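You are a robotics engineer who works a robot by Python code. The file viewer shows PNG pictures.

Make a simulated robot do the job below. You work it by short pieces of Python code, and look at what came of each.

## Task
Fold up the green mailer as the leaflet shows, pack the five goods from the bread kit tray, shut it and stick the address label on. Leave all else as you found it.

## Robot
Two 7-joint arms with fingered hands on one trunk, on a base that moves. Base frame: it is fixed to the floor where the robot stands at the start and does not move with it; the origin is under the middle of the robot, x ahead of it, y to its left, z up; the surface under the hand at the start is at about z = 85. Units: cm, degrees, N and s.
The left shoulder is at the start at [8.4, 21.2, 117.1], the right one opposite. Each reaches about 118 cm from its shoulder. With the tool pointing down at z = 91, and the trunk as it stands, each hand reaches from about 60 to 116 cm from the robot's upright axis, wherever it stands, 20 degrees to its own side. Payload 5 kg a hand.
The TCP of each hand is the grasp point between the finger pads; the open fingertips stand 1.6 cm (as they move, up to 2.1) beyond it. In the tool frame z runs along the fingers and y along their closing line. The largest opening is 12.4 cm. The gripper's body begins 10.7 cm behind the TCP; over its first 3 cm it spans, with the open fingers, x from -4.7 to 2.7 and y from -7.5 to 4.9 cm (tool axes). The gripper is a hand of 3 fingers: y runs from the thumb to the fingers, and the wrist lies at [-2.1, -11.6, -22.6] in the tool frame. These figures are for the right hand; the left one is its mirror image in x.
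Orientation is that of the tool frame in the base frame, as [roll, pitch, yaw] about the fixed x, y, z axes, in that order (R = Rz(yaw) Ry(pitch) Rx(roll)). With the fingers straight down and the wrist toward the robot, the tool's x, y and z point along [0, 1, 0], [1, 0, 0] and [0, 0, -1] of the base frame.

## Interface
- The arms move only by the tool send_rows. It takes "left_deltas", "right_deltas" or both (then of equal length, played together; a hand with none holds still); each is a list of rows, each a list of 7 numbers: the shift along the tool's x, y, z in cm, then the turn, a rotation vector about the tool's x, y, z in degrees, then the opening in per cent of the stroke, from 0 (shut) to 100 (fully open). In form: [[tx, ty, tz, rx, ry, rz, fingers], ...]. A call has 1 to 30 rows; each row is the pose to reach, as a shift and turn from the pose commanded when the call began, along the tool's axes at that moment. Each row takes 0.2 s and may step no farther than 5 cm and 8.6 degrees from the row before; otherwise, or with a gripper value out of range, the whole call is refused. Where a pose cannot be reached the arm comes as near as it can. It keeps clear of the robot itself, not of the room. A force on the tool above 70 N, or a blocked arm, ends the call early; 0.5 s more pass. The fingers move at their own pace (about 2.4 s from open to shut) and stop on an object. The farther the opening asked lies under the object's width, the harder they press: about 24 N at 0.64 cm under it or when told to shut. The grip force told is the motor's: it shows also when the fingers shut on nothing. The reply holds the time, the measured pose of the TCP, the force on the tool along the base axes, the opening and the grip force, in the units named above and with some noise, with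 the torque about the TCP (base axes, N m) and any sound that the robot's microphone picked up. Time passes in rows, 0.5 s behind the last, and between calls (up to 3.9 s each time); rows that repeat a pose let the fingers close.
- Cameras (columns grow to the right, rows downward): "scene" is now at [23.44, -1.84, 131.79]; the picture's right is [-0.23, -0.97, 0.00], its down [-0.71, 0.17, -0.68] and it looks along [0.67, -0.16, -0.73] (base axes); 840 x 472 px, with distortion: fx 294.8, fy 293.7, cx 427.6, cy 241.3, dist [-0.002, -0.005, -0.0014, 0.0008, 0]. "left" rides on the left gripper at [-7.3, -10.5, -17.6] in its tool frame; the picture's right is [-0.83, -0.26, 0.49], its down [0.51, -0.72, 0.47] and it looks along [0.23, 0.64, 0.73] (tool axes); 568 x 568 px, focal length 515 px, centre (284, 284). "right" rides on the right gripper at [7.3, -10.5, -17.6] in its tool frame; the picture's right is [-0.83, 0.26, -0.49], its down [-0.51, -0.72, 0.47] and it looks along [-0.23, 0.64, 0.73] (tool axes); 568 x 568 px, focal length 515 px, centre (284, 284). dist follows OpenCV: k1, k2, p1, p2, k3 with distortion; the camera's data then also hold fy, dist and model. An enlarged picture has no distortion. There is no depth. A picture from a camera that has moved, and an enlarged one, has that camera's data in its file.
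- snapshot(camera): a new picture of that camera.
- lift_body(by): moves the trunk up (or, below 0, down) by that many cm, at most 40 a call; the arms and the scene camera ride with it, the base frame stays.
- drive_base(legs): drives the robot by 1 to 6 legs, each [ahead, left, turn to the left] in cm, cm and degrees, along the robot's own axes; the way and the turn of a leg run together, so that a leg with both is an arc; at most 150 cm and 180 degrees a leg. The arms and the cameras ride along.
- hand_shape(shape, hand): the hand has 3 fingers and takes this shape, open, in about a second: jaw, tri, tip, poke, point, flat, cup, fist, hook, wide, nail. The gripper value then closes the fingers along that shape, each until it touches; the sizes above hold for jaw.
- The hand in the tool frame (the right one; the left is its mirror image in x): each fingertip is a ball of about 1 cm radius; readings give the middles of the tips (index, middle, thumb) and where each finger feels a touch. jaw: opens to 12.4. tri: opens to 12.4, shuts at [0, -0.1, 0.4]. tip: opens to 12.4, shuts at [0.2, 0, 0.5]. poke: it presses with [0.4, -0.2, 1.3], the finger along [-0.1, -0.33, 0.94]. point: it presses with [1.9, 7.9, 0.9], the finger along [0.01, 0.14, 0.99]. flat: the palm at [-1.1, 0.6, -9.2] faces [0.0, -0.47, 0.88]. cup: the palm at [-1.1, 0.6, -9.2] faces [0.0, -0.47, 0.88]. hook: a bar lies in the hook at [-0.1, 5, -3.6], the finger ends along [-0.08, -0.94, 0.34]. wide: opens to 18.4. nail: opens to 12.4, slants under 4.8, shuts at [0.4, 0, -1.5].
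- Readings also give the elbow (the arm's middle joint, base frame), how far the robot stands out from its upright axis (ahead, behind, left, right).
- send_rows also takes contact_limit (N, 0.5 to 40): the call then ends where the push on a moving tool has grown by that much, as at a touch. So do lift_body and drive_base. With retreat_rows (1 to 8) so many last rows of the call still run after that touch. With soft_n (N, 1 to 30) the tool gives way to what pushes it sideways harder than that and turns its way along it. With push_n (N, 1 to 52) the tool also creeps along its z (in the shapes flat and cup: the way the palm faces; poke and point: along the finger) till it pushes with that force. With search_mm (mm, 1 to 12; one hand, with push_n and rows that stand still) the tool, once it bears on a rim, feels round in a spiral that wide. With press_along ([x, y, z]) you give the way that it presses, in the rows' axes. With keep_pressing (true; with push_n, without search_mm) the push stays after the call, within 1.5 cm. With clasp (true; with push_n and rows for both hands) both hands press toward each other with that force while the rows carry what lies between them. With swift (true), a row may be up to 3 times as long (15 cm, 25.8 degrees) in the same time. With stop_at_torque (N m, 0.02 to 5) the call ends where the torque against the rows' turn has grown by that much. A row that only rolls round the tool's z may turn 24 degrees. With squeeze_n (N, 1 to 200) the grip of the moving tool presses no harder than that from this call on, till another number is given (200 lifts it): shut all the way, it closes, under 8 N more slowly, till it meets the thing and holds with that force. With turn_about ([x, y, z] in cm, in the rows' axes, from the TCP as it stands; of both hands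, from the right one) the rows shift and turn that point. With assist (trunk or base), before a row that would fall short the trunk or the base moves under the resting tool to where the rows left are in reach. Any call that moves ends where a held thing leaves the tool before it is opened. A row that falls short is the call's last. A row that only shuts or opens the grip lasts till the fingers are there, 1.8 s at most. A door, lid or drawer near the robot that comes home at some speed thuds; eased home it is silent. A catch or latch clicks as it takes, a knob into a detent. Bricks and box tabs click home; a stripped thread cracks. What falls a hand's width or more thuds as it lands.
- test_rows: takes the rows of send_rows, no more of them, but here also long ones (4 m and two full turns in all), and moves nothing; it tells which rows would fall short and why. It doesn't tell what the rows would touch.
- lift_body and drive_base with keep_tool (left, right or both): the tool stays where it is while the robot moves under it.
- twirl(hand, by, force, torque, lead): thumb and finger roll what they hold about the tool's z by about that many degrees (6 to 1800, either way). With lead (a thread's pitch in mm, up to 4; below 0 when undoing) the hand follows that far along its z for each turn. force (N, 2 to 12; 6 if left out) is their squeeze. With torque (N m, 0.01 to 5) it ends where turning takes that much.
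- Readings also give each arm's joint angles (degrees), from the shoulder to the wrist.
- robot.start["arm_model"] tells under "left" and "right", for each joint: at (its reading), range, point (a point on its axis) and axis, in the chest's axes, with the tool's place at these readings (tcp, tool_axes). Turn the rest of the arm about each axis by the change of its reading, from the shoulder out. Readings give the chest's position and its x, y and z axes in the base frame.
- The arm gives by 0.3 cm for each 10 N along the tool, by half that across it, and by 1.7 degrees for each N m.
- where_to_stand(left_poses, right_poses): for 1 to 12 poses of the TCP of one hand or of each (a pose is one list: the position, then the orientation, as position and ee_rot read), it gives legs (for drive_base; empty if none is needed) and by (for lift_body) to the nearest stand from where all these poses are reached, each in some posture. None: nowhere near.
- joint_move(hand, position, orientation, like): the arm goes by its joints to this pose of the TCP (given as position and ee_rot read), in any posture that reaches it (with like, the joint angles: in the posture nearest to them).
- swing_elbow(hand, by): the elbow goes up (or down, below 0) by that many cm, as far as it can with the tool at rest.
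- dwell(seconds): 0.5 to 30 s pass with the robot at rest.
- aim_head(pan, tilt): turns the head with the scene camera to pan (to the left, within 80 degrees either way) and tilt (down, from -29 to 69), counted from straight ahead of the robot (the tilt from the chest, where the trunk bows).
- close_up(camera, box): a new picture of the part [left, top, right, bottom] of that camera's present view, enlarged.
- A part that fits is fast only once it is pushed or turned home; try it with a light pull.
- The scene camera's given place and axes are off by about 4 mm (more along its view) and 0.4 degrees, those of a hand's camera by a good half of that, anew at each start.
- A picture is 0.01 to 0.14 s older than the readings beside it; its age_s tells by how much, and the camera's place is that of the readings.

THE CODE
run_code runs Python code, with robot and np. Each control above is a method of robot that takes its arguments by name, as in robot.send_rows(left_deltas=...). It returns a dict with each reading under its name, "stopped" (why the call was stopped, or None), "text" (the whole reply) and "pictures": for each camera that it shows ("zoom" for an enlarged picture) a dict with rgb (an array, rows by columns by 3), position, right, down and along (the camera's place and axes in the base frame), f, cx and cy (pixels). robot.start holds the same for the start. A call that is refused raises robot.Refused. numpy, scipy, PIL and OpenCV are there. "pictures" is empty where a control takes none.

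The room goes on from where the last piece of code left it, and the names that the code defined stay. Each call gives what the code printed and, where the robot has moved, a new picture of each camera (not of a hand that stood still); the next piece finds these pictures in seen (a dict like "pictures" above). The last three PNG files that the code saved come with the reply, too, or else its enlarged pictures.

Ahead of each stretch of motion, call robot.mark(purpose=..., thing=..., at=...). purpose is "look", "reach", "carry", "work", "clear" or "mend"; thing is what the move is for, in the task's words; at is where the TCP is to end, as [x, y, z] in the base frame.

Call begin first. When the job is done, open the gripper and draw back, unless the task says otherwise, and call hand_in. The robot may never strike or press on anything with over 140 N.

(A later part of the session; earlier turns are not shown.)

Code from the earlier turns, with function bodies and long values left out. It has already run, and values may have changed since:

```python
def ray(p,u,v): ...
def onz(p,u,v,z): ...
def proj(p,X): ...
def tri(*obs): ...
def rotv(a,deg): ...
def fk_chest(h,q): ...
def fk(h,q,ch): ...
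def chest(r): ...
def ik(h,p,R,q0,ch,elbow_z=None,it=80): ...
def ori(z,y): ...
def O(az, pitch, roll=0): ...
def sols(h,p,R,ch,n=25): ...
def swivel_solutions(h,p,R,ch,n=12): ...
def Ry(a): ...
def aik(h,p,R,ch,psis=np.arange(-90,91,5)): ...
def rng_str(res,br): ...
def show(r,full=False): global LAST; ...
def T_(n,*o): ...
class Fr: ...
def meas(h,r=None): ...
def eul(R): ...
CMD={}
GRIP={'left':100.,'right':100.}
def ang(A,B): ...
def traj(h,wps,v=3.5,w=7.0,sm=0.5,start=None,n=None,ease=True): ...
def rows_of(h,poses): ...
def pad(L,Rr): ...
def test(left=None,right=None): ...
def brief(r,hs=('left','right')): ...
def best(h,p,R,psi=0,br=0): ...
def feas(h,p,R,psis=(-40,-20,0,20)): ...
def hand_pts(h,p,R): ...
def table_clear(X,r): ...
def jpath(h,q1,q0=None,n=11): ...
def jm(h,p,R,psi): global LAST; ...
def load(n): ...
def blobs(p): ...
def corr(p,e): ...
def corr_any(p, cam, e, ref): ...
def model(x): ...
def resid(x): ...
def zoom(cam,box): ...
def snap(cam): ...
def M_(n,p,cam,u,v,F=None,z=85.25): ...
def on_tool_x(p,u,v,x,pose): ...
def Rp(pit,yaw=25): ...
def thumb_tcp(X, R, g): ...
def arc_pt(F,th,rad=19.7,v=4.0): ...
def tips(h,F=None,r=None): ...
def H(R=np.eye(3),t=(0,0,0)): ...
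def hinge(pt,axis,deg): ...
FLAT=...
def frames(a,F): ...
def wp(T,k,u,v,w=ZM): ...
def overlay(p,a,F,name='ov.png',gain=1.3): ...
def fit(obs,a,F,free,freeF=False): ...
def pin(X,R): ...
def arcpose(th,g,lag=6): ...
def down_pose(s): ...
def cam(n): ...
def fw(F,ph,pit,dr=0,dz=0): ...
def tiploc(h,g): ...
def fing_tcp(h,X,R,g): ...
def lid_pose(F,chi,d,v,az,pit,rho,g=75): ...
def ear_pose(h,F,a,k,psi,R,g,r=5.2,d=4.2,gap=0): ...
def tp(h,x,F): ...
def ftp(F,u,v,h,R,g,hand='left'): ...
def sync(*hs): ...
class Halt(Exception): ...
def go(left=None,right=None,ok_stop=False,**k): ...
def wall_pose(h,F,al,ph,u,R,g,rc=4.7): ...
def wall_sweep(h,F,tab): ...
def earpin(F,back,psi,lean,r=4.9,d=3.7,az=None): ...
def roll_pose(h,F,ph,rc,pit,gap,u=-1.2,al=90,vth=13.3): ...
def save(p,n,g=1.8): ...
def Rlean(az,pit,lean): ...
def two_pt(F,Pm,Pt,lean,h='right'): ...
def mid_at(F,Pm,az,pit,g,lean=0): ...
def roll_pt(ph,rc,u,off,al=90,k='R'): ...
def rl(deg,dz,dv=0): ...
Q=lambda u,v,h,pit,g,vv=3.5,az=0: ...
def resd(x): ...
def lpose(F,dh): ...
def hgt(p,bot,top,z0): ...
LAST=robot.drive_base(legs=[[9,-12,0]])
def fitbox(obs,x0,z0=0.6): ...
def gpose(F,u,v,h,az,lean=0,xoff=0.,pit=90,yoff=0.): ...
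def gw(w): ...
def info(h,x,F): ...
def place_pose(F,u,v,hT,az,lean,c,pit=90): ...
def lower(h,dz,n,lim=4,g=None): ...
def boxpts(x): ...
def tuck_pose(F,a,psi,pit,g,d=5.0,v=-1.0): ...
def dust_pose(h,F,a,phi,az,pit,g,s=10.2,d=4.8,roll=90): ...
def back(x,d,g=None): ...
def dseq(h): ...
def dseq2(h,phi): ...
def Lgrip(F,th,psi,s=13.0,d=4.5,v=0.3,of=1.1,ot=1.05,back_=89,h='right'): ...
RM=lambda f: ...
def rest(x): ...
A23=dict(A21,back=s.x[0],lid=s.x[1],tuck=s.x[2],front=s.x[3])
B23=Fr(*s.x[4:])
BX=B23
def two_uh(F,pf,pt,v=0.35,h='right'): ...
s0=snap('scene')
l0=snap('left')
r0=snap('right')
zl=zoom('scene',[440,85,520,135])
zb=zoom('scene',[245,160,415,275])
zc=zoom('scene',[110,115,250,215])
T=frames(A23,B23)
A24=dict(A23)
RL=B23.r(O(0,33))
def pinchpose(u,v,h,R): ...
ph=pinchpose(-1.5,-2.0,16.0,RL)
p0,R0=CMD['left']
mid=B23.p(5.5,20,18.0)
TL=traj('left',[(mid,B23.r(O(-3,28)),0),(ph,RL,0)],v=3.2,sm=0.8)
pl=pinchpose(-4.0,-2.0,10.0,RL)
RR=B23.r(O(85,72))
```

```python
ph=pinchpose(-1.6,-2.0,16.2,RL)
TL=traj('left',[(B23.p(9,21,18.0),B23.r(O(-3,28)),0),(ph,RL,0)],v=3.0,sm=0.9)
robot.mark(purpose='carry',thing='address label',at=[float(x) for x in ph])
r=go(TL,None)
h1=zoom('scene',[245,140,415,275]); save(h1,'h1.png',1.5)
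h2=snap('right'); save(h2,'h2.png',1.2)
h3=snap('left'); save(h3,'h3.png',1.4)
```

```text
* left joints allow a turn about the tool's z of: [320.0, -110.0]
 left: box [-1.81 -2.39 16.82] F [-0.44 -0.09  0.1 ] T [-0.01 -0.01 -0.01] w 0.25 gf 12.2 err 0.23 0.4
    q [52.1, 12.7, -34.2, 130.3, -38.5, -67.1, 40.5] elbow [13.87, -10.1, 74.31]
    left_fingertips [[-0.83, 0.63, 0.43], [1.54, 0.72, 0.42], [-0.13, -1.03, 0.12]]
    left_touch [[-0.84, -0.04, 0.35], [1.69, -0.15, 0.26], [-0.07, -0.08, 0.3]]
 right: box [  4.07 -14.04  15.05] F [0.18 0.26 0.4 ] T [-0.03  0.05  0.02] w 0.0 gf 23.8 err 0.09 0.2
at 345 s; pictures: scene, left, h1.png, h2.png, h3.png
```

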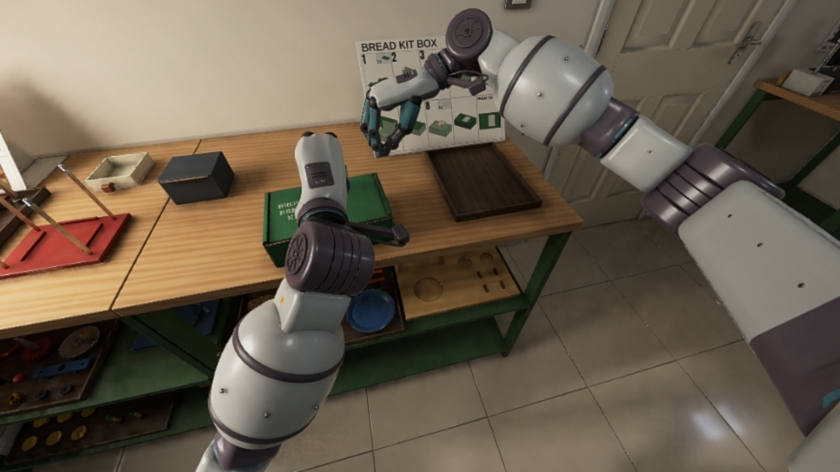

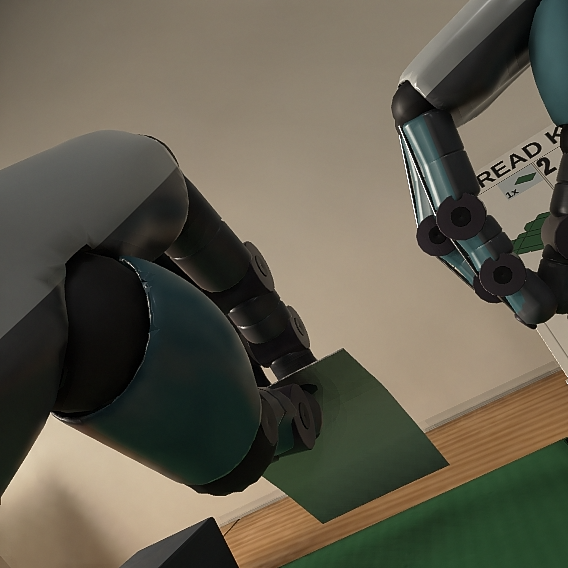

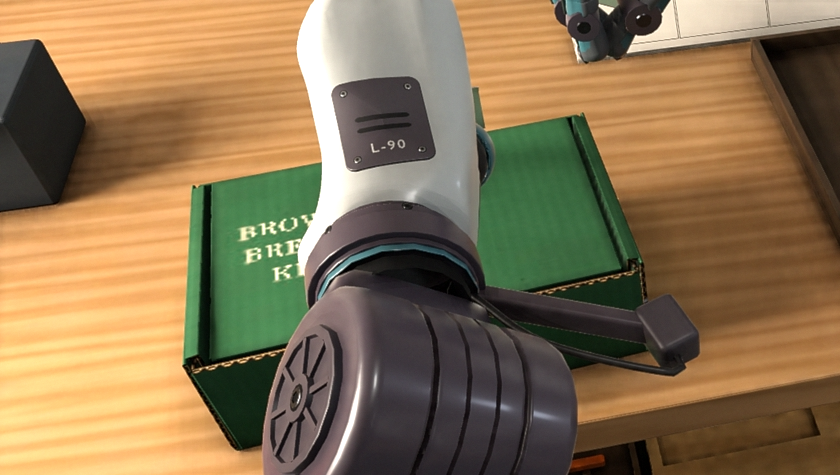

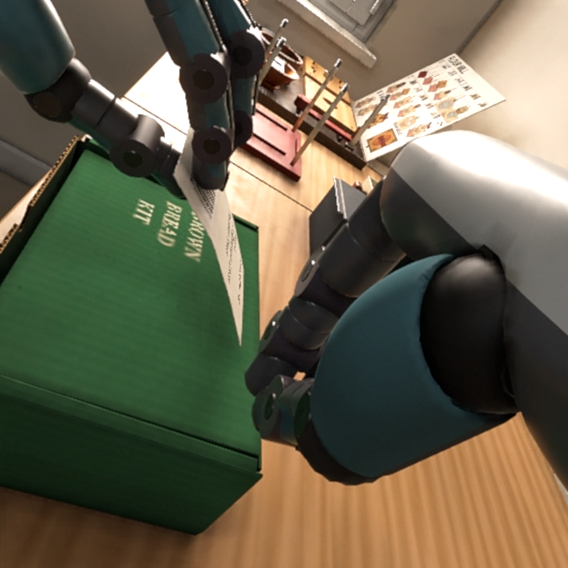

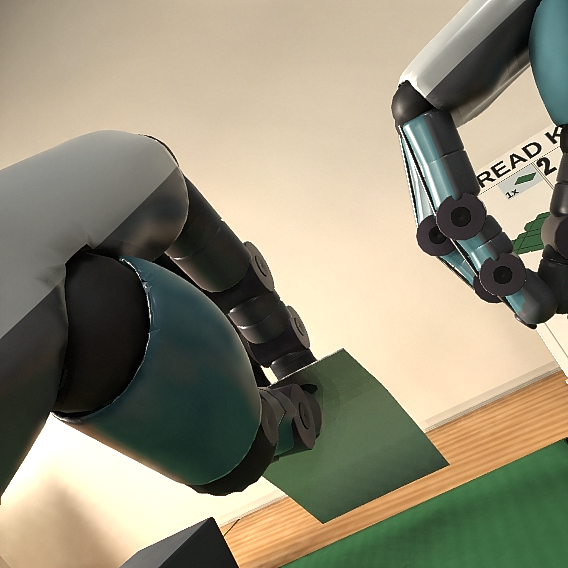

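```python
h4=zoom('right',[0,0,380,380]); save(h4,'h4.png',1.4)
pL,RLm=meas('left')
for nm,a,b in [('far-right',(449,464),(240.5,347)),('near-right',(343,348),(173,175))]:
    X,e=tri((h3,*a),(h2,*b)); print(nm,B23.inv(X).round(2),np.round(e,2),'tool',(RLm.T@(X-pL)).round(2))
# far-left from the left camera at the same height
Xr,_=tri((h3,449,464),(h2,240.5,347))
Xl=onz(h3,322,524,Xr[2]); print('far-left on same height',B23.inv(Xl).round(2),proj(h2,Xl))
d=ray(h3,322,524)
for t in np.arange(30,36,0.5):
    X=h3['position']+d*t; print(t,B23.inv(X).round(2),round(np.linalg.norm(X-Xr),2),np.round(proj(h2,X)))
# thumb's lower outline, assumed in the plane v=-2.3
for px in [(172,190),(150,178),(125,176),(108,155),(70,125),(35,112),(0,65)]:
    d=ray(h2,*px); o=B23.inv(h2['position']); dd=B23.inv(h2['position']+d)-o; t=(-2.4-o[1])/dd[1]; print(px,(o+t*dd).round(2))
```

```text
far-right [ 5.3  -6.04  9.49] [0.01 0.01] tool [-3.7  -2.32  9.92]
near-right [-2.85 -5.91 17.35] [0.04 0.04] tool [-3.52 -0.11 -1.18]
far-left on same height [5.24 1.54 9.49] [241.07 269.53]
30.0 [4.56 1.26 9.7 ] 7.34 [234. 266.]
30.5 [5.01 1.45 9.56] 7.49 [239. 268.]
31.0 [5.45 1.63 9.43] 7.68 [243. 271.]
31.5 [5.9  1.82 9.29] 7.88 [248. 273.]
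32.0 [6.34 2.   9.16] 8.12 [252. 275.]
32.5 [6.79 2.19 9.03] 8.38 [256. 277.]
33.0 [7.23 2.37 8.89] 8.66 [261. 280.]
33.5 [7.68 2.56 8.76] 8.95 [265. 282.]
34.0 [8.12 2.74 8.62] 9.27 [269. 284.]
34.5 [8.57 2.93 8.49] 9.6 [273. 286.]
35.0 [9.01 3.11 8.36] 9.95 [277. 288.]
35.5 [9.46 3.3  8.22] 10.3 [280. 290.]
(172, 190) [-2.1  -2.4  14.78]
(150, 178) [-3.38 -2.4  14.82]
(125, 176) [-4.54 -2.4  14.24]
(108, 155) [-5.72 -2.4  14.89]
(70, 125) [-7.86 -2.4  15.41]
(35, 112) [-9.48 -2.4  15.15]
(0, 65) [-11.44  -2.4   16.47]
at 345 s; pictures: h4.png
```

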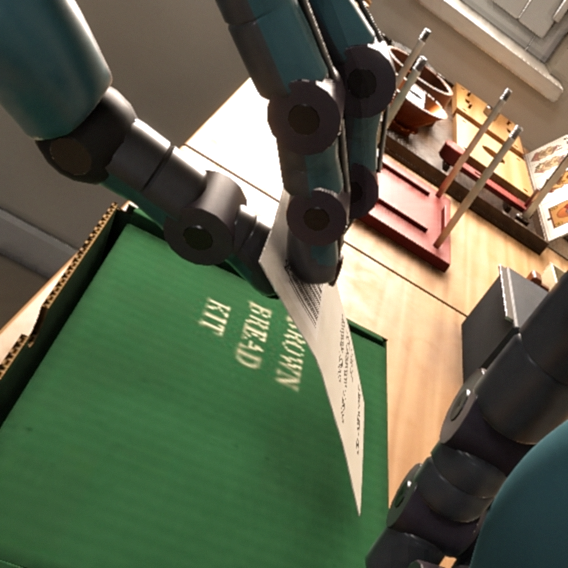

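```python
RL2=B23.r(O(0.6,33))
vv=-2.22
W=[]
for th in (48.5,38,28,18,8):
    rr=7.5+0.1*(th-8)/40.5
    ku,kh=5.6-rr*np.cos(np.radians(th)),7.4+rr*np.sin(np.radians(th))
    W.append((B23.p(ku-2.07,vv,kh+1.65),RL2,0,0.9))
TL=traj('left',W,v=0.9,sm=0.6)
RR=B23.r(O(88,85))
TRm=traj('right',[(B23.p(4.6,-7,13.2),B23.r(O(85,80)),12),(B23.p(4.1,-2.3,11.0),RR,20)],v=2.2,sm=0.7)
hold=(CMD['right'][0],CMD['right'][1],GRIP['right'])
TR=[hold]*(len(TL)-len(TRm))+TRm
for a,b in zip(TL,TR): print(B23.inv(a[0]).round(2),info('right',b,B23))
for px,v_ in [((232,165),-3.3),((232,80),-3.3),((267,50),-0.9),((255,130),-0.9)]:
    d=ray(h2,*px); o=B23.inv(h2['position']); dd=B23.inv(h2['position']+d)-o; t=(v_-o[1])/dd[1]; print(px,(o+t*dd).round(2))
ok=test(TL,TR)
test(None,[(B23.p(4.1,-2,8.5),RR,20),(B23.p(-3.6,-2,8.3),RR,20)])
```

```text
[-1.76 -2.22 16.62] [[3.4, -12.7, 14.9], [5.7, -13.1, 14.9], [3.8, -14.9, 14.4]] g0 wrist[  3. -32.  33.] cam[ -6. -28.  28.]
[-1.7  -2.22 16.16] [[3.4, -12.7, 14.9], [5.7, -13.1, 14.9], [3.8, -14.9, 14.4]] g0 wrist[  3. -32.  33.] cam[ -6. -28.  28.]
[-1.62 -2.22 15.34] [[3.4, -12.6, 14.9], [5.8, -13.0, 14.9], [3.8, -14.8, 14.3]] g0 wrist[  3. -32.  33.] cam[ -6. -28.  28.]
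[-1.79 -2.22 14.54] [[3.5, -11.8, 14.7], [5.8, -12.1, 14.7], [3.9, -14.1, 14.1]] g1 wrist[  3. -31.  33.] cam[ -6. -27.  29.]
[-2.32 -2.22 13.8 ] [[3.6, -9.7, 14.2], [6.0, -10.0, 14.2], [4.1, -12.5, 13.6]] g4 wrist[  4. -28.  33.] cam[ -5. -25.  29.]
[-2.83 -2.22 13.06] [[3.8, -7.3, 13.6], [6.2, -7.6, 13.6], [4.2, -10.5, 13.1]] g8 wrist[  5. -25.  33.] cam[ -4. -22.  29.]
[-3.27 -2.22 12.23] [[3.8, -5.0, 12.9], [6.2, -5.2, 12.9], [4.3, -8.7, 12.4]] g12 wrist[  5. -22.  33.] cam[ -4. -20.  29.]
[-3.58 -2.22 11.39] [[3.7, -2.7, 12.0], [6.1, -2.9, 12.0], [4.2, -6.8, 11.6]] g15 wrist[  6. -19.  33.] cam[ -4. -17.  28.]
[-3.79 -2.22 10.58] [[3.5, -0.8, 11.1], [5.9, -0.9, 11.1], [4.1, -5.3, 10.8]] g18 wrist[  6. -17.  33.] cam[ -4. -15.  28.]
[-3.89 -2.22 10.14] [[3.4, -0.1, 10.8], [5.8, -0.2, 10.8], [4.0, -4.7, 10.5]] g19 wrist[  6. -16.  33.] cam[ -4. -14.  28.]
[-3.9  -2.22 10.09] [[3.4, 0.0, 10.7], [5.7, -0.0, 10.7], [4.0, -4.6, 10.5]] g20 wrist[  6. -16.  33.] cam[ -4. -14.  28.]
(232, 165) [-0.27 -3.3  18.13]
(232, 80) [-2.34 -3.3  21.77]
(267, 50) [-1.3  -0.9  23.24]
(255, 130) [ 0.29 -0.9  19.5 ]
TEST 11 rows: every row is in reach
left fingertips at the last pose, as now bent (base frame): [[62.1, -28.1, 95.7], [61.5, -25.9, 95.7], [60.9, -27.7, 94.4]]
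right fingertips at the last pose, as now bent (base frame): [[68.1, -24.7, 95.7], [70.3, -24.6, 95.9], [69.1, -25.7, 95.9]]
TEST 2 rows: every row is in reach
right fingertips at the last pose, as now bent (base frame): [[60.6, -26.5, 93.0], [62.8, -26.4, 93.2], [61.6, -27.5, 93.2]]
at 345 s; pictures: scene
```

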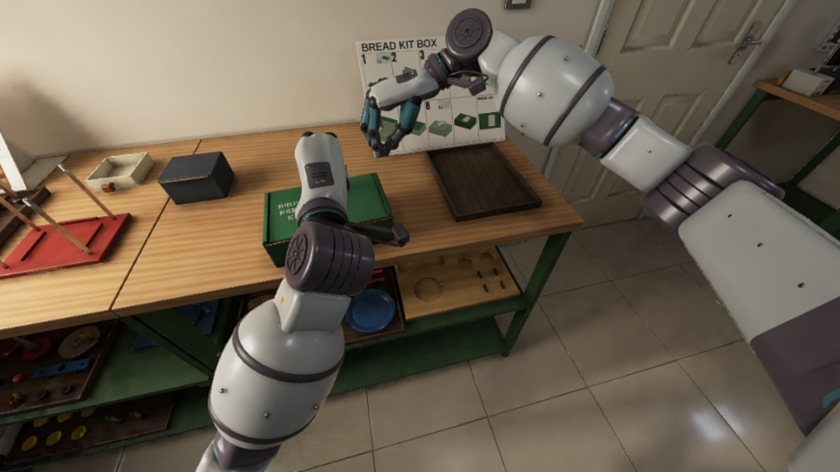

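```python
TRm=traj('right',[(B23.p(4.0,-7,13.2),B23.r(O(85,80)),12),(B23.p(3.4,-2.2,10.6),RR,20)],v=2.2,sm=0.7)
TR=[hold]*max(0,len(TL)-len(TRm))+TRm
robot.mark(purpose='carry',thing='address label onto the lid',at=[float(x) for x in TL[-1][0]])
r=go(TL,TR)
k1=zoom('scene',[245,140,415,275]); save(k1,'k1.png',1.5)
k2=snap('right'); save(k2,'k2.png',1.3)
k3=zoom('left',[200,250,568,568]); save(k3,'k3.png',1.5)
```

```text
* left joints allow a turn about the tool's z of: [320.0, -120.0]
  * right joints allow a turn about the tool's z of: [210.0, -130.0]
 left: box [-3.89 -2.37 10.44] F [ 0.39 -0.11  0.  ] T [0.01 0.02 0.  ] w 0.25 gf 12.0 err 0.38 0.3
    q [44.4, 13.8, -35.5, 129.4, -46.0, -62.0, 47.1] elbow [7.75, -10.28, 72.36]
    left_fingertips [[-0.78, 0.63, 0.5], [1.54, 0.72, 0.42], [-0.13, -1.03, 0.12]]
    left_touch [[-0.74, -0.17, 0.26], [1.56, -0.13, 0.3], [-0.11, -0.12, 0.35]]
 right: box [ 3.48 -2.15 10.69] F [ 0.78  0.2  -0.8 ] T [ 0.01 -0.02  0.  ] w 2.47 gf 0.0 err 0.13 0.5
    q [107.8, 25.8, -68.5, 80.9, 103.7, -71.4, -44.4] elbow [48.87, -73.94, 108.18]
    right_fingertips [[0.85, 2.06, 0.54], [-1.57, 2.12, 0.52], [0.01, -2.31, 0.29]]
at 347 s; pictures: scene, right, left, k1.png, k2.png, k3.png
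```

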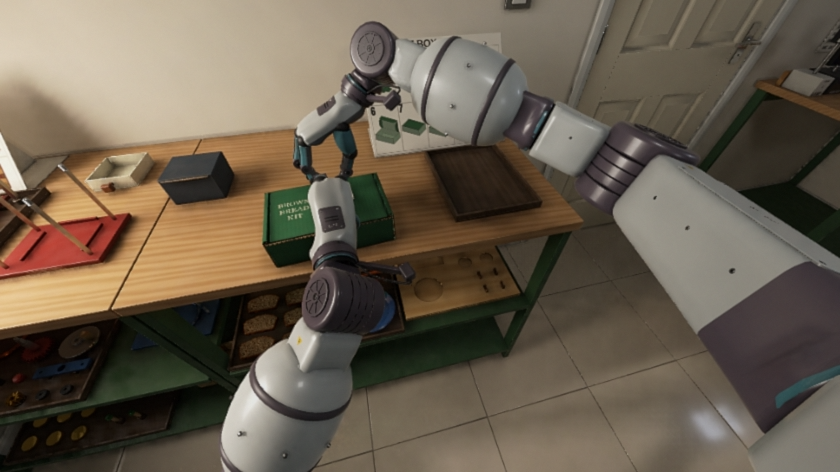

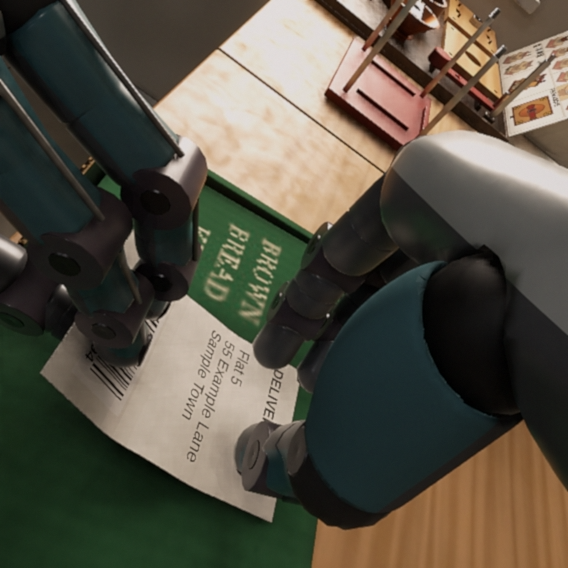

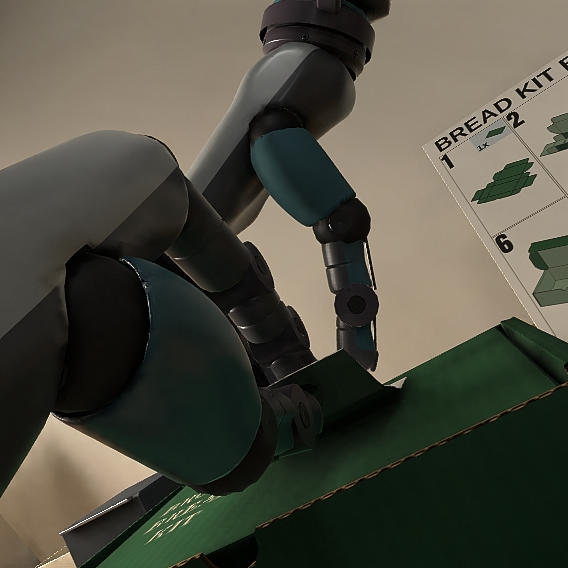

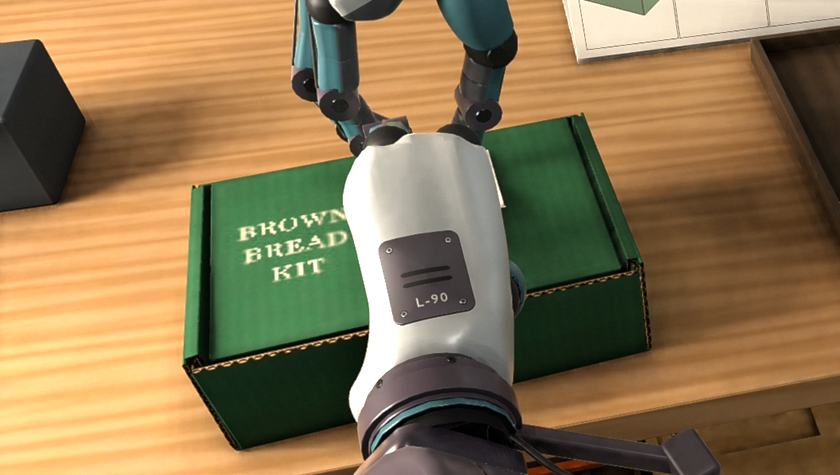

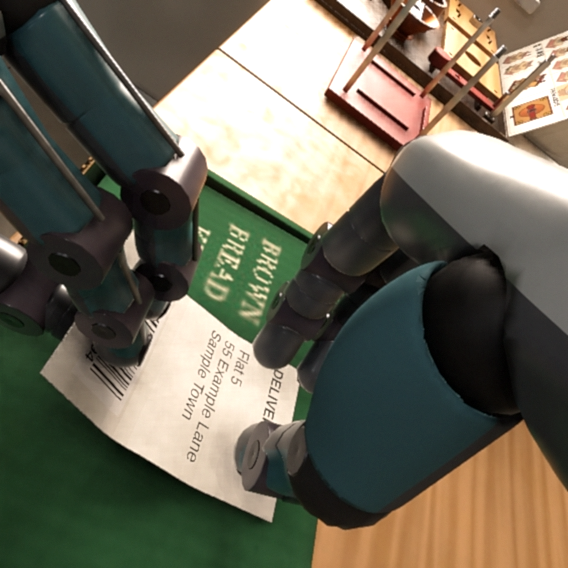

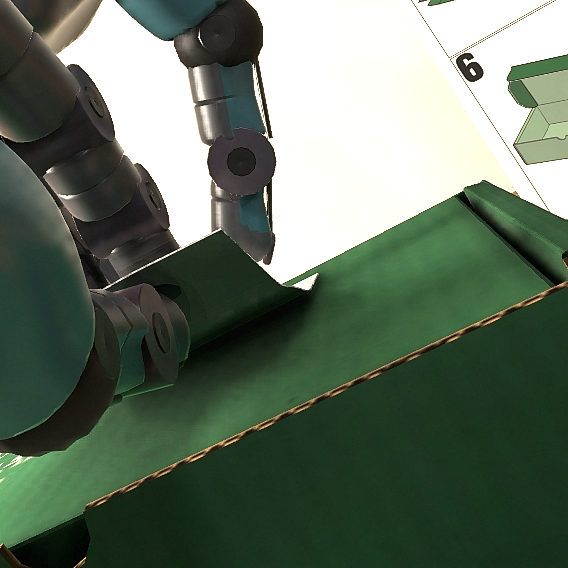

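```python
for nm,a,b,c in [('far-right',(319,272),(272,521),(488,150)),('kink2',(311,291),(183,480),None),('kink1',(284,285),(112,440),(505,207)),('near-right',(219,229),(41,372),None)]:
    obs=[(k3,*a),(k2,*b)]+([(k1,*c)] if c else [])
    X,e=tri(*obs); print(nm,B23.inv(X).round(2),np.round(e,2))
print('left edge',B23.inv(onz(k2,188,297,85+8.7)),B23.inv(onz(k2,250,343,85+7.7)),B23.inv(onz(k2,297,370,85+7.4)))
print('lid back edge',B23.inv(onz(k2,312,567,85+7.4)),B23.inv(onz(k2,317,520,85+7.4)))
```

```text
far-right [ 5.72 -5.87  7.49] [0.13 0.05 0.08]
kink2 [ 1.49 -5.92  7.68] [0.14 0.14]
kink1 [-1.78 -5.85  8.53] [0.14 0.05 0.12]
near-right [-4.95 -5.78 10.89] [0.07 0.07]
left edge [-1.32  1.63  8.7 ] [2.55 1.72 7.7 ] [5.53 1.82 7.4 ]
lid back edge [ 7.96 -6.87  7.4 ] [ 7.9  -4.98  7.4 ]
at 347 s; pictures: none, as the robot has not moved
```

```python
robot.mark(purpose='work',thing='press the address label on',at=[float(x) for x in B23.p(3.4,-2.2,8.6)])
r=lower('right',2.6,9,lim=7)
print(r['stopped']); print(tips('right',B23).round(2))
m2=snap('right'); save(m2,'k2.png',1.3)
m3=zoom('left',[200,250,568,568]); save(m3,'k3.png',1.5)
```

```text
STOPPED: stopped in row 8 (right hand): the force on the tool changed by as much as was asked; the commanded pose now lies on the row's line, as far along as the tool got
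  * right joints allow a turn about the tool's z of: [210.0, -130.0]
  * stopped in row 8 (right hand): the force on the tool changed by as much as was asked; the commanded pose now lies on the row's line, as far along as the tool got
 left: box [-3.91 -2.37 10.46] F [ 0.62  0.35 -0.3 ] T [-0.04 -0.02 -0.02] w 0.12 gf 12.4 err 0.39 0.3
 right: box [ 3.45 -2.06  9.37] F [0.12 0.07 1.1 ] T [-0.04  0.04 -0.04] w 2.31 gf 0.1 err 0.0 0.0
    q [106.7, 25.8, -68.5, 80.9, 103.0, -71.0, -44.9] elbow [49.0, -73.99, 107.44]
    right_fingertips [[0.72, 2.18, 0.45], [-1.57, 2.12, 0.52], [0.0, -2.31, 0.42]]
    right_touch [None, None, [0.45, -2.67, 1.7]]
stopped in row 8 (right hand): the force on the tool changed by as much as was asked; the commanded pose now lies on the row's line, as far along as the tool got
[[ 2.83  0.18  9.12]
 [ 5.11  0.03  9.05]
 [ 3.36 -4.32  8.74]]
at 349 s; pictures: scene, right, k2.png, k3.png
```

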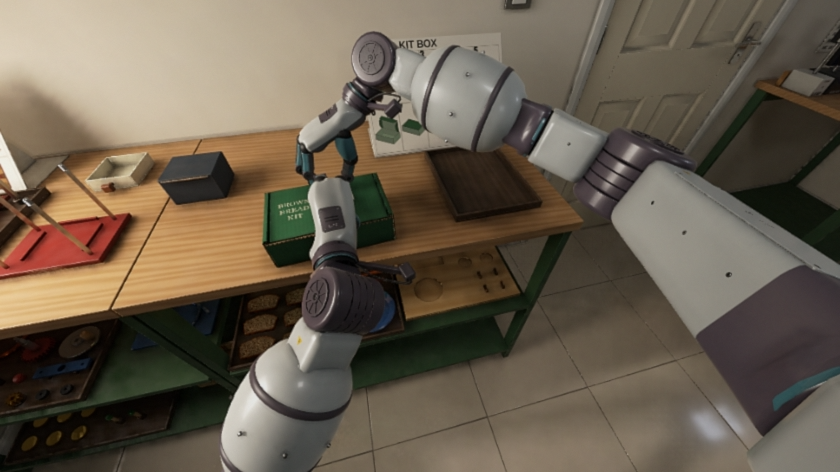

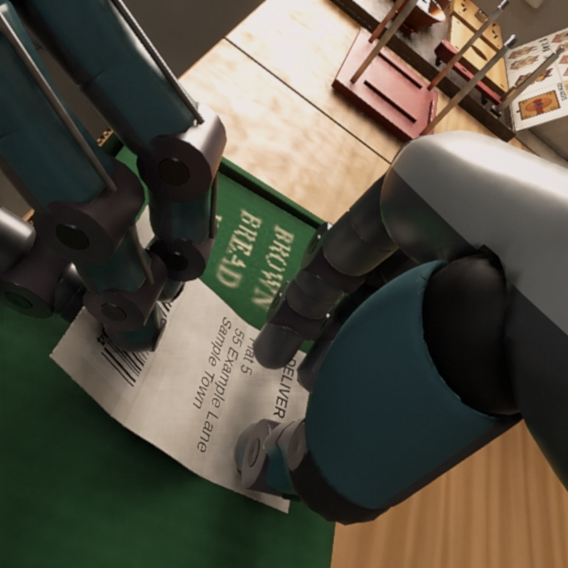

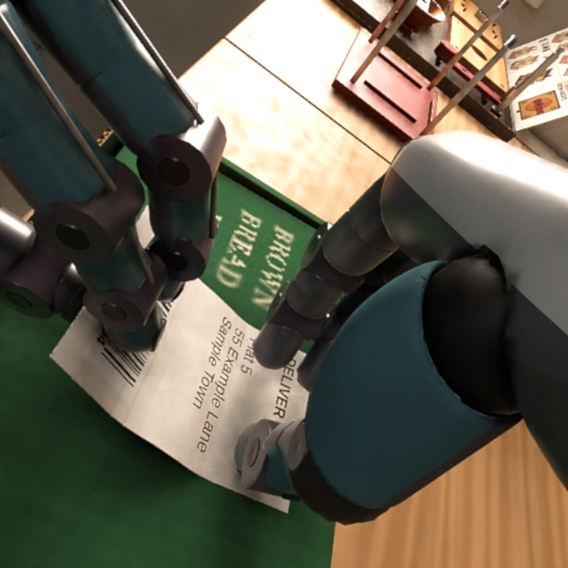

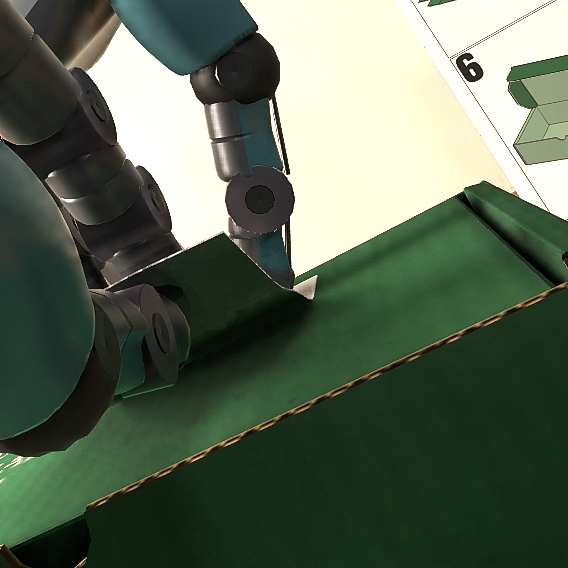

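```python
p,R=CMD['right']; RR2=B23.r(O(88,89.5))
c=p+R@np.array([0,-2.5,1.6])
pn=c-RR2@np.array([0,-2.5,1.6])
rows=traj('right',[(pn,RR2,20)],w=1.5,sm=0,ease=False)
rows=rows+[rows[-1]]*3
print(len(rows)); 
pe=B23.p(-15,20,16)
WL=[(B23.p(-4.3,-2.22,10.4),RL2,12,0.4),(B23.p(-9.5,-2.0,10.9),RL2,16,1.8),(B23.p(-13,5,13.5),RL2,45,3),(pe,B23.r(O(0,38)),100,3)]
TLo=traj('left',WL,sm=0.6)
ok=test(None,rows) and test(TLo,None)
if ok:
    robot.mark(purpose='work',thing='press the address label on',at=[float(x) for x in pn])
    r=go(None,rows,push_n=8,keep_pressing=True)
    print(tips('right',B23).round(2))
    m3=zoom('left',[200,250,568,568]); save(m3,'k3.png',1.5)
```

```text
7
TEST 7 rows: every row is in reach
right fingertips at the last pose, as now bent (base frame): [[66.9, -23.3, 93.6], [69.1, -22.8, 93.6], [68.7, -27.5, 93.7]]
TEST 17 rows: left hand would fall short: row 9, 10, 11, 12, 13, 14, 15, 16, 17 (row 9: joint 4 at its end (1 is at the shoulder); short by 1.3 cm and 0.0 degrees; the last pose is in reach with the trunk moved by 15.0 cm; with assist the robot looks for a place from which the rows are in reach)
left fingertips at the last pose, as now bent (base frame): [[45.4, -9.7, 101.5], [44.8, -7.4, 101.5], [44.1, -9.3, 100.3]]
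at 349 s; pictures: scene
```

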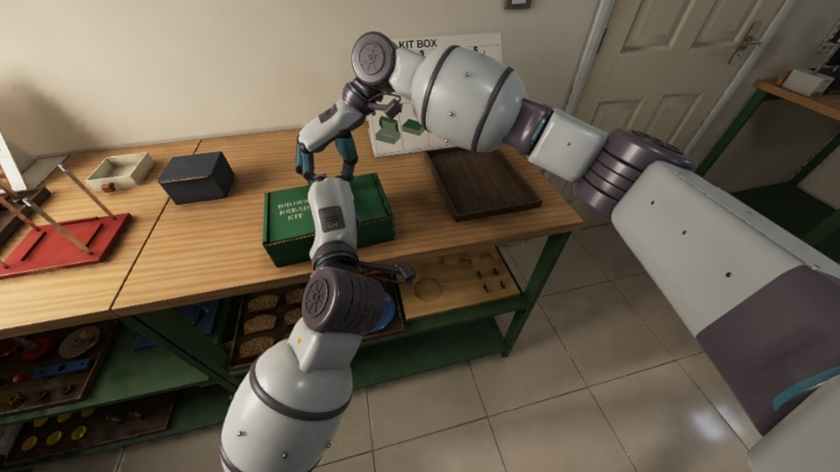

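```python
pe=B23.p(-5,27,18)
WL=[(B23.p(-4.3,-2.22,10.4),RL2,12,0.4),(B23.p(-8.3,-1.8,10.8),RL2,14,1.4),(B23.p(-8.8,5,13),B23.r(O(-5,35)),30,2.5),(pe,B23.r(O(-10,38)),100,3)]
TLo=traj('left',WL,sm=0.5)
for x in TLo: print(info('left',x,B23))
test(TLo,None)
```

```text
[[-2.9, -3.0, 10.8], [-2.9, -0.6, 10.8], [-4.3, -2.2, 9.0]] g0 wrist[-29.  -0.  13.] cam[-24. -10.  11.]
[[-3.0, -3.0, 11.2], [-3.0, -0.6, 11.2], [-4.7, -2.2, 8.9]] g5 wrist[-29.  -0.  13.] cam[-25. -10.  11.]
[[-3.5, -3.0, 11.7], [-3.5, -0.6, 11.6], [-5.5, -2.2, 8.8]] g11 wrist[-30.  -0.  13.] cam[-25. -10.  11.]
[[-4.7, -2.8, 11.9], [-4.7, -0.4, 11.9], [-6.9, -2.0, 8.8]] g12 wrist[-31.  -0.  13.] cam[-26. -10.  11.]
[[-6.0, -2.6, 12.1], [-6.0, -0.2, 12.1], [-8.2, -1.8, 8.9]] g13 wrist[-33.   0.  13.] cam[-28.  -9.  12.]
[[-6.8, -1.5, 12.6], [-6.8, 0.8, 12.6], [-9.2, -0.7, 9.2]] g16 wrist[-34.   2.  14.] cam[-29.  -8.  12.]
[[-6.9, 0.6, 13.6], [-6.8, 3.0, 13.6], [-9.7, 1.6, 9.7]] g21 wrist[-34.   5.  15.] cam[-29.  -5.  13.]
[[-6.8, 3.0, 14.6], [-6.6, 5.3, 14.6], [-10.0, 4.0, 10.2]] g27 wrist[-34.   8.  16.] cam[-30.  -2.  14.]
[[-6.4, 5.4, 15.7], [-6.2, 7.8, 15.6], [-10.1, 6.6, 10.5]] g34 wrist[-33.  11.  17.] cam[-30.   1.  15.]
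[[-5.7, 8.0, 16.7], [-5.4, 10.4, 16.7], [-10.0, 9.3, 10.7]] g43 wrist[-33.  14.  18.] cam[-29.   4.  16.]
[[-4.9, 10.6, 17.7], [-4.6, 13.0, 17.7], [-9.9, 12.0, 10.9]] g51 wrist[-32.  17.  18.] cam[-29.   7.  16.]
[[-4.1, 13.2, 18.7], [-3.8, 15.6, 18.7], [-9.7, 14.8, 11.1]] g60 wrist[-32.  20.  19.] cam[-28.  10.  17.]
[[-3.4, 15.8, 19.7], [-3.0, 18.2, 19.7], [-9.6, 17.5, 11.3]] g68 wrist[-31.  23.  20.] cam[-28.  13.  18.]
[[-2.6, 18.4, 20.7], [-2.2, 20.8, 20.7], [-9.5, 20.3, 11.5]] g77 wrist[-31.  26.  21.] cam[-27.  16.  19.]
[[-1.8, 21.0, 21.7], [-1.4, 23.4, 21.7], [-9.3, 23.0, 11.8]] g85 wrist[-30.  28.  21.] cam[-27.  18.  19.]
[[-1.0, 23.5, 22.7], [-0.6, 25.9, 22.7], [-9.2, 25.7, 12.0]] g93 wrist[-30.  31.  22.] cam[-27.  21.  20.]
[[-0.5, 25.1, 23.3], [-0.1, 27.5, 23.3], [-9.2, 27.5, 12.1]] g99 wrist[-29.  33.  23.] cam[-26.  23.  20.]
[[-0.4, 25.4, 23.4], [-0.0, 27.7, 23.4], [-9.1, 27.7, 12.1]] g100 wrist[-29.  33.  23.] cam[-26.  23.  21.]
TEST 18 rows: every row is in reach
left fingertips at the last pose, as now bent (base frame): [[53.0, -0.4, 103.4], [52.9, 1.9, 103.5], [51.8, 0.2, 102.3]]
at 349 s; pictures: scene
```

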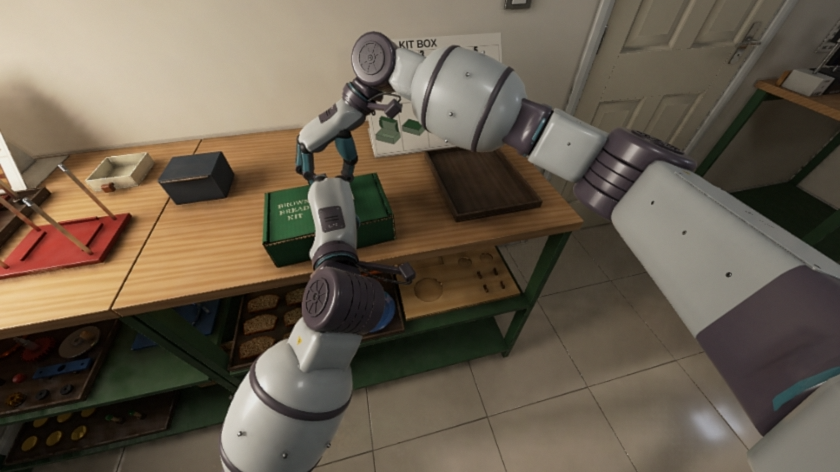

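```python
robot.mark(purpose='work',thing='press the address label on',at=[float(x) for x in pn])
r=go(None,rows,push_n=8,keep_pressing=True)
print(tips('right',B23).round(2))
m3=zoom('left',[200,250,568,568]); save(m3,'k3.png',1.5)
```

```text
* right joints allow a turn about the tool's z of: [210.0, -130.0]
 left: box [-3.92 -2.39 10.47] F [ 0.16 -0.56 -0.5 ] T [ 0.01 -0.   -0.02] w 0.12 gf 12.2 err 0.42 0.3
 right: box [ 3.4  -2.05  9.1 ] F [0.93 0.36 5.2 ] T [-0.03 -0.06  0.  ] w 2.45 gf 4.3 err 0.0 0.0
    q [108.5, 24.4, -70.6, 80.2, 100.6, -73.5, -43.2] elbow [49.35, -72.71, 108.65]
    right_mean force [0.71, 0.05, 6.24]
    right_still pressing with 8
    right_fingertips [[0.83, 1.61, 0.39], [-1.51, 2.08, 0.38], [-0.05, -1.85, 0.19]]
    right_touch [None, [-2.0, 1.59, 1.48], [0.52, -2.2, 1.5]]
[[ 2.63 -0.41  8.72]
 [ 4.98 -0.02  8.74]
 [ 3.39 -3.9   8.9 ]]
at 351 s; pictures: scene, right, k3.png
```

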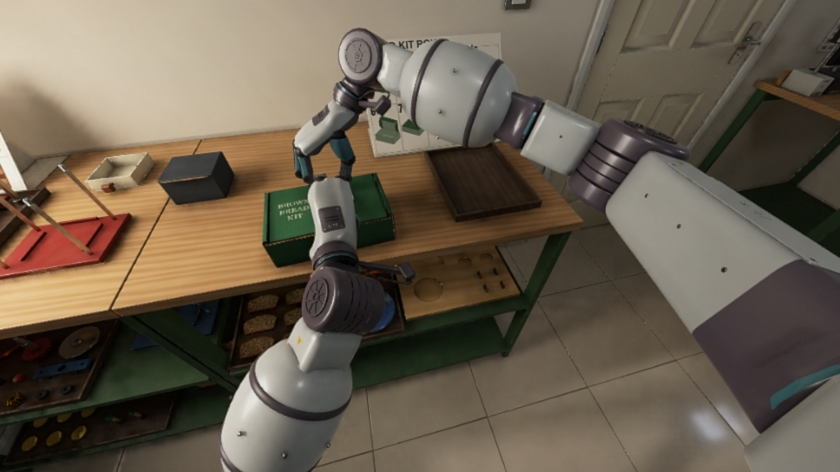

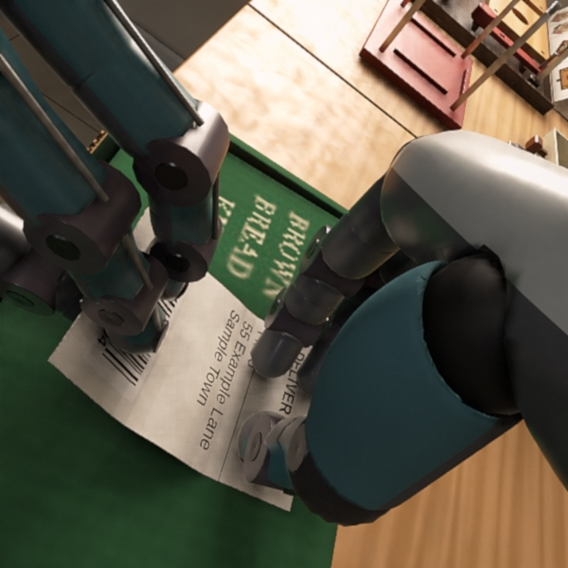

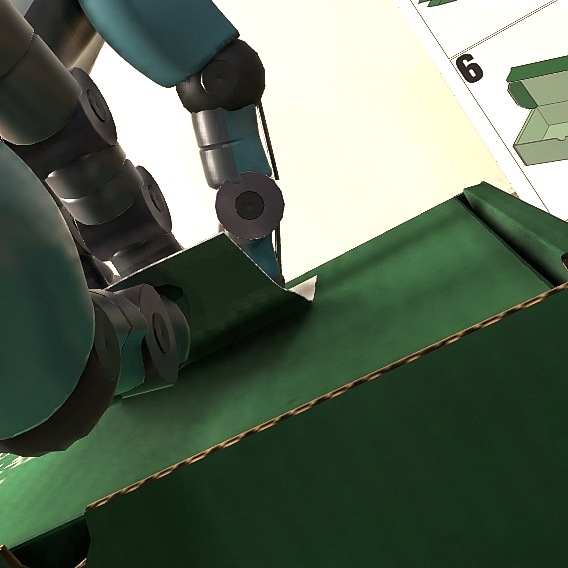

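```python
WL=[(B23.p(-4.2,-2.22,10.55),RL2,12,0.4),(B23.p(-8.4,-1.8,11.2),RL2,14,1.3),(B23.p(-8.8,5,13.4),B23.r(O(-5,35)),30,2.5),(pe,B23.r(O(-10,38)),100,3)]
TLo=traj('left',WL,sm=0.5)
if test(TLo,None):
    robot.mark(purpose='clear',thing='address label',at=[float(x) for x in pe])
    r=go(TLo,None)
    n1=zoom('scene',[245,140,415,275]); save(n1,'k1.png',1.3)
    n2=snap('right'); save(n2,'k2.png',1.3)
```

```text
TEST 18 rows: every row is in reach
left fingertips at the last pose, as now bent (base frame): [[53.0, -0.4, 103.4], [52.9, 1.9, 103.5], [51.8, 0.2, 102.3]]
STOPPED: stopped in row 8 (right hand): the held thing left the tool; the commanded pose is now the measured one
  * left joints allow a turn about the tool's z of: [330.0, -120.0]
  * stopped in row 8 (right hand): the held thing left the tool; the commanded pose is now the measured one
 left: box [-8.04 -1.23 11.98] F [-0.33  0.3  -0.1 ] T [0.04 0.01 0.05] w 3.06 gf 0.1 err 0.0 0.0
    q [41.9, 15.2, -36.1, 135.8, -45.2, -64.6, 44.4] elbow [5.37, -9.46, 71.97]
    left_fingertips [[-0.91, 2.38, 0.51], [1.49, 2.37, 0.55], [0.01, -3.0, 0.31]]
    left_touch [None, None, [0.07, -2.1, 0.24]]
 right: box [ 3.27 -2.04  9.24] F [-1.68  2.54  9.6 ] T [ 0.01  0.13 -0.08] w 2.45 gf 0.0 err 0.19 0.1
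Traceback (most recent call last):
  File "code190", line 5, in <module>
    r=go(TLo,None)
  File "code61", line 7, in go
    if r['stopped'] and not ok_stop and 'contact_limit' not in k: raise Halt(r['stopped'])
                                                                  ^^^^^^^^^^^^^^^^^^^^^^^^
Halt: stopped in row 8 (right hand): the held thing left the tool; the commanded pose is now the measured one
at 353 s; pictures: scene, left
```

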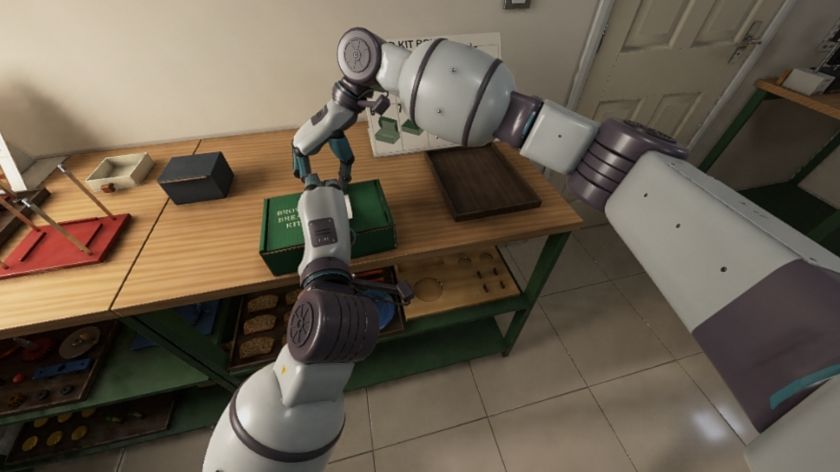

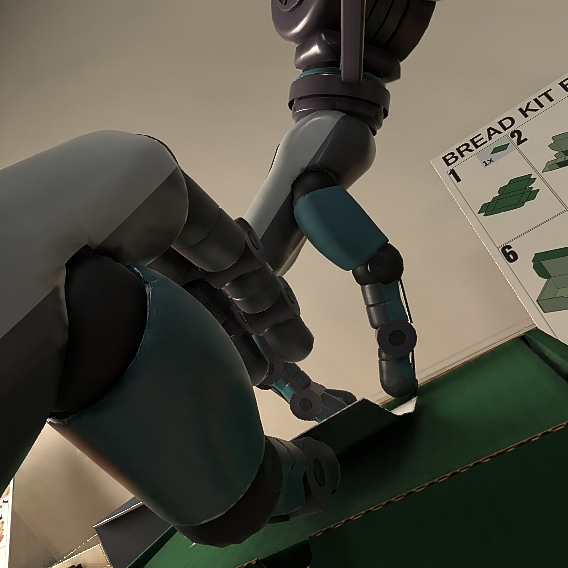

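```python
n1=zoom('scene',[245,140,415,285]); overlay(n1,A24,B23,'k1.png',1.4)
n2=snap('right'); save(n2,'k2.png',1.4)
n3=zoom('left',[200,300,468,568]); save(n3,'k3.png',2.0)
print(LAST['text'])
```

```text
clock: 353.2
left_position: [56.85, -27.58, 96.98]
left_ee_rot: [123.3, 0.2, 105.5]
left_wrist_force: [-0.4, 0.2, -0.1]
left_torque: [0.04, 0.02, 0.05]
left_width: 3.06
left_gripper_force: 0.1
left_shape: jaw
left_fingertips: [[-0.91, 2.38, 0.51], [1.49, 2.37, 0.55], [0.01, -3.0, 0.31]]
left_touch: [-, -, [0.07, -2.1, 0.24]]
left_joint angles: [41.9, 15.2, -36.1, 135.8, -45.2, -64.6, 44.4]
left_elbow: [5.37, -9.46, 71.97]
right_position: [67.97, -25.33, 94.24]
right_ee_rot: [179.7, 0.0, -166.4]
right_wrist_force: [-2.3, 2.0, 9.6]
right_still pressing with: 8
right_torque: [-0.03, 0.13, -0.08]
right_width: 2.45
right_gripper_force: 0.0
right_shape: jaw
right_fingertips: [[0.8, 2.16, 0.4], [-1.45, 2.09, 0.4], [0.14, -2.11, 0.29]]
right_touch: [[1.41, 2.33, 1.61], -, [0.58, -2.56, 1.6]]
right_joint angles: [108.7, 24.2, -70.7, 80.1, 100.6, -73.6, -42.9]
right_elbow: [49.16, -72.68, 108.78]
left joints allow a turn about the tool's z of: [330.0, -120.0]
trunk travel left (down, up): [-36.9, 19.4]
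robot x, y, heading: [-8.7, -44.54, 9.3]
stands out: [87.9, 28.0, 40.4, 47.2]
chest position: [-2.12, -43.04, 118.52]
chest axes: [[0.841, 0.1391, -0.5228], [-0.1621, 0.9868, 0.0018], [0.5161, 0.0832, 0.8524]]
head pan, tilt: [-13.2, 46.8]
stopped in row 8 (right hand): the held thing left the tool; the commanded pose is now the measured one
at 353 s; pictures: k1.png, k2.png, k3.png
```

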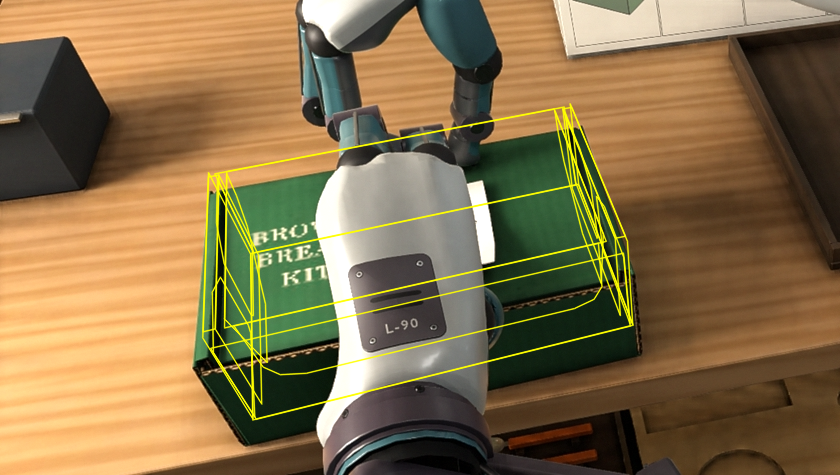

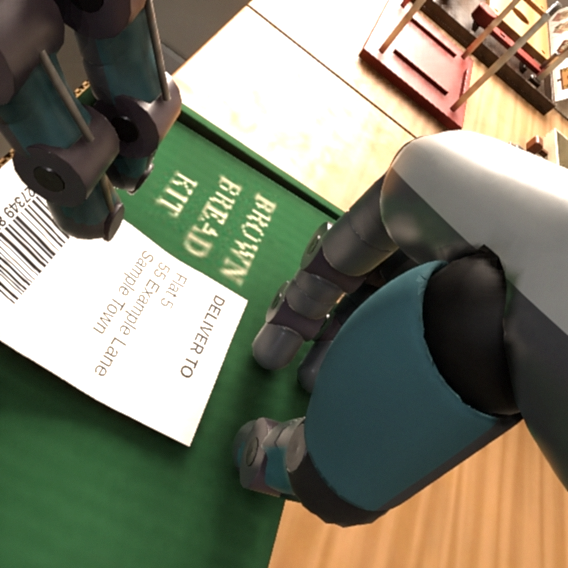

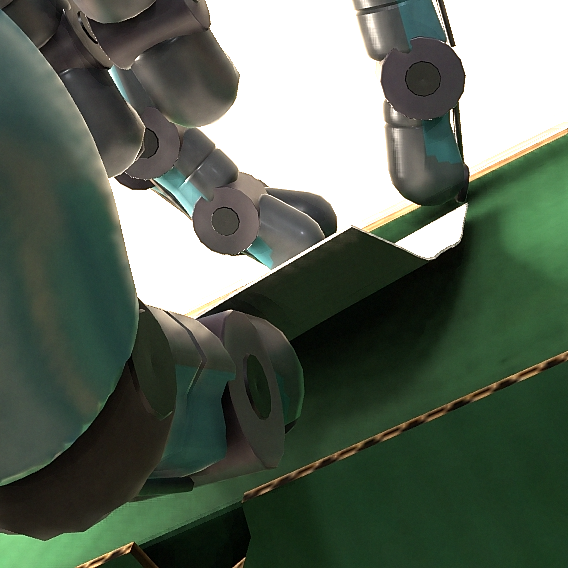

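```python
obs=[(n1,'base',(-8,12.4),(243,444))]
print(FLAT['base'],FLAT['oL'],FLAT['front'])
for nm,px,h in [('FLbot',(243,444),0),('FRbot',(640,354),0),('BLtop',(209,192),7.4),('BRtop',(583,128),7.4),('FLtop',(194,368),7.3),('FRtop',(634,280),7.3)]:
    print(nm,B23.inv(onz(n1,*px,85+h)).round(2))
for nm,px,h in [('FLbot',(209,447),0),('FRbot',(690,329),0),('BLtop',(153,138),7.4),('BRtop',(610,52),7.4)]:
    print('before',nm,B23.inv(onz(zb,*px,85+h)).round(2))
pL,RLm=meas('left')
for nm,ob in [('far-right',[(n3,467,203),(n2,190,446),(n1,484,181)]),('kink2',[(n3,461,240),(n2,99,403)]),('kink1',[(n3,428,259),(n2,24,358)]),('near-right',[(n3,353,227),(n1,494,262)])]:
    X,e=tri(*ob); print(nm,B23.inv(X).round(2),np.round(e,2),'tool',(RLm.T@(X-pL)).round(2))
print('far-left',B23.inv(onz(n2,248,301,85+7.45)))
print(tips('left',B23).round(2))
n4=zoom('right',[0,130,330,460]); save(n4,'k4.png',0.9)
```

```text
[(-8.1, -12.15), (8.1, -12.15), (8.1, 12.15), (-8.1, 12.15)] [(-8, 12.15), (-8, 19.55), (8, 19.55), (8, 12.15)] [(-8.1, -11.95), (-15.2, -11.95), (-15.2, 11.95), (-8.1, 11.95)]
FLbot [-9.73 12.78  0.  ]
FRbot [-10.67 -11.91   0.  ]
BLtop [ 5.99 12.24  7.4 ]
BRtop [  4.9  -12.61   7.4 ]
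FLtop [-9.99 12.75  7.3 ]
FRtop [-11.27 -11.91   7.3 ]
before FLbot [-7.88 12.16  0.  ]
before FRbot [ -8.04 -12.28   0.  ]
before BLtop [ 8.05 12.26  7.4 ]
before BRtop [  7.87 -12.45   7.4 ]
far-right [ 0.87 -4.89  7.64] [0.02 0.1  0.09] tool [-3.64  1.26  9.84]
kink2 [-2.83 -4.75  7.62] [0.03 0.03] tool [-3.5  -0.8   6.76]
kink1 [-5.8  -4.49  8.13] [0.08 0.08] tool [-3.24 -1.99  4.  ]
near-right [-9.95 -4.25  9.99] [0.03 0.03] tool [-3.02 -2.72 -0.5 ]
far-left [1.15 2.73 7.45]
[[-6.31 -2.13 13.69]
 [-6.28  0.27 13.65]
 [-9.43 -1.23  9.3 ]]
at 353 s; pictures: k4.png
```

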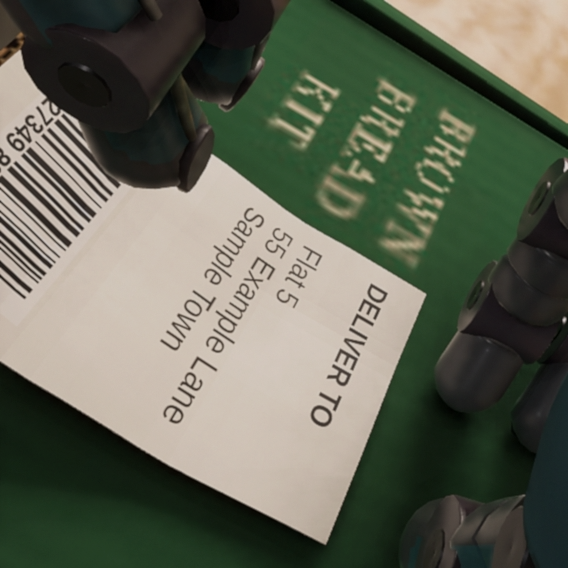

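```python
n5=zoom('left',[345,360,440,455]); save(n5,'k1.png',2.2)
n6=zoom('left',[250,400,370,520]); save(n6,'k2.png',3.5)
n7=zoom('right',[0,100,160,260]); save(n7,'k3.png',1.0)
```

```text
at 353 s; pictures: k1.png, k2.png, k3.png
```

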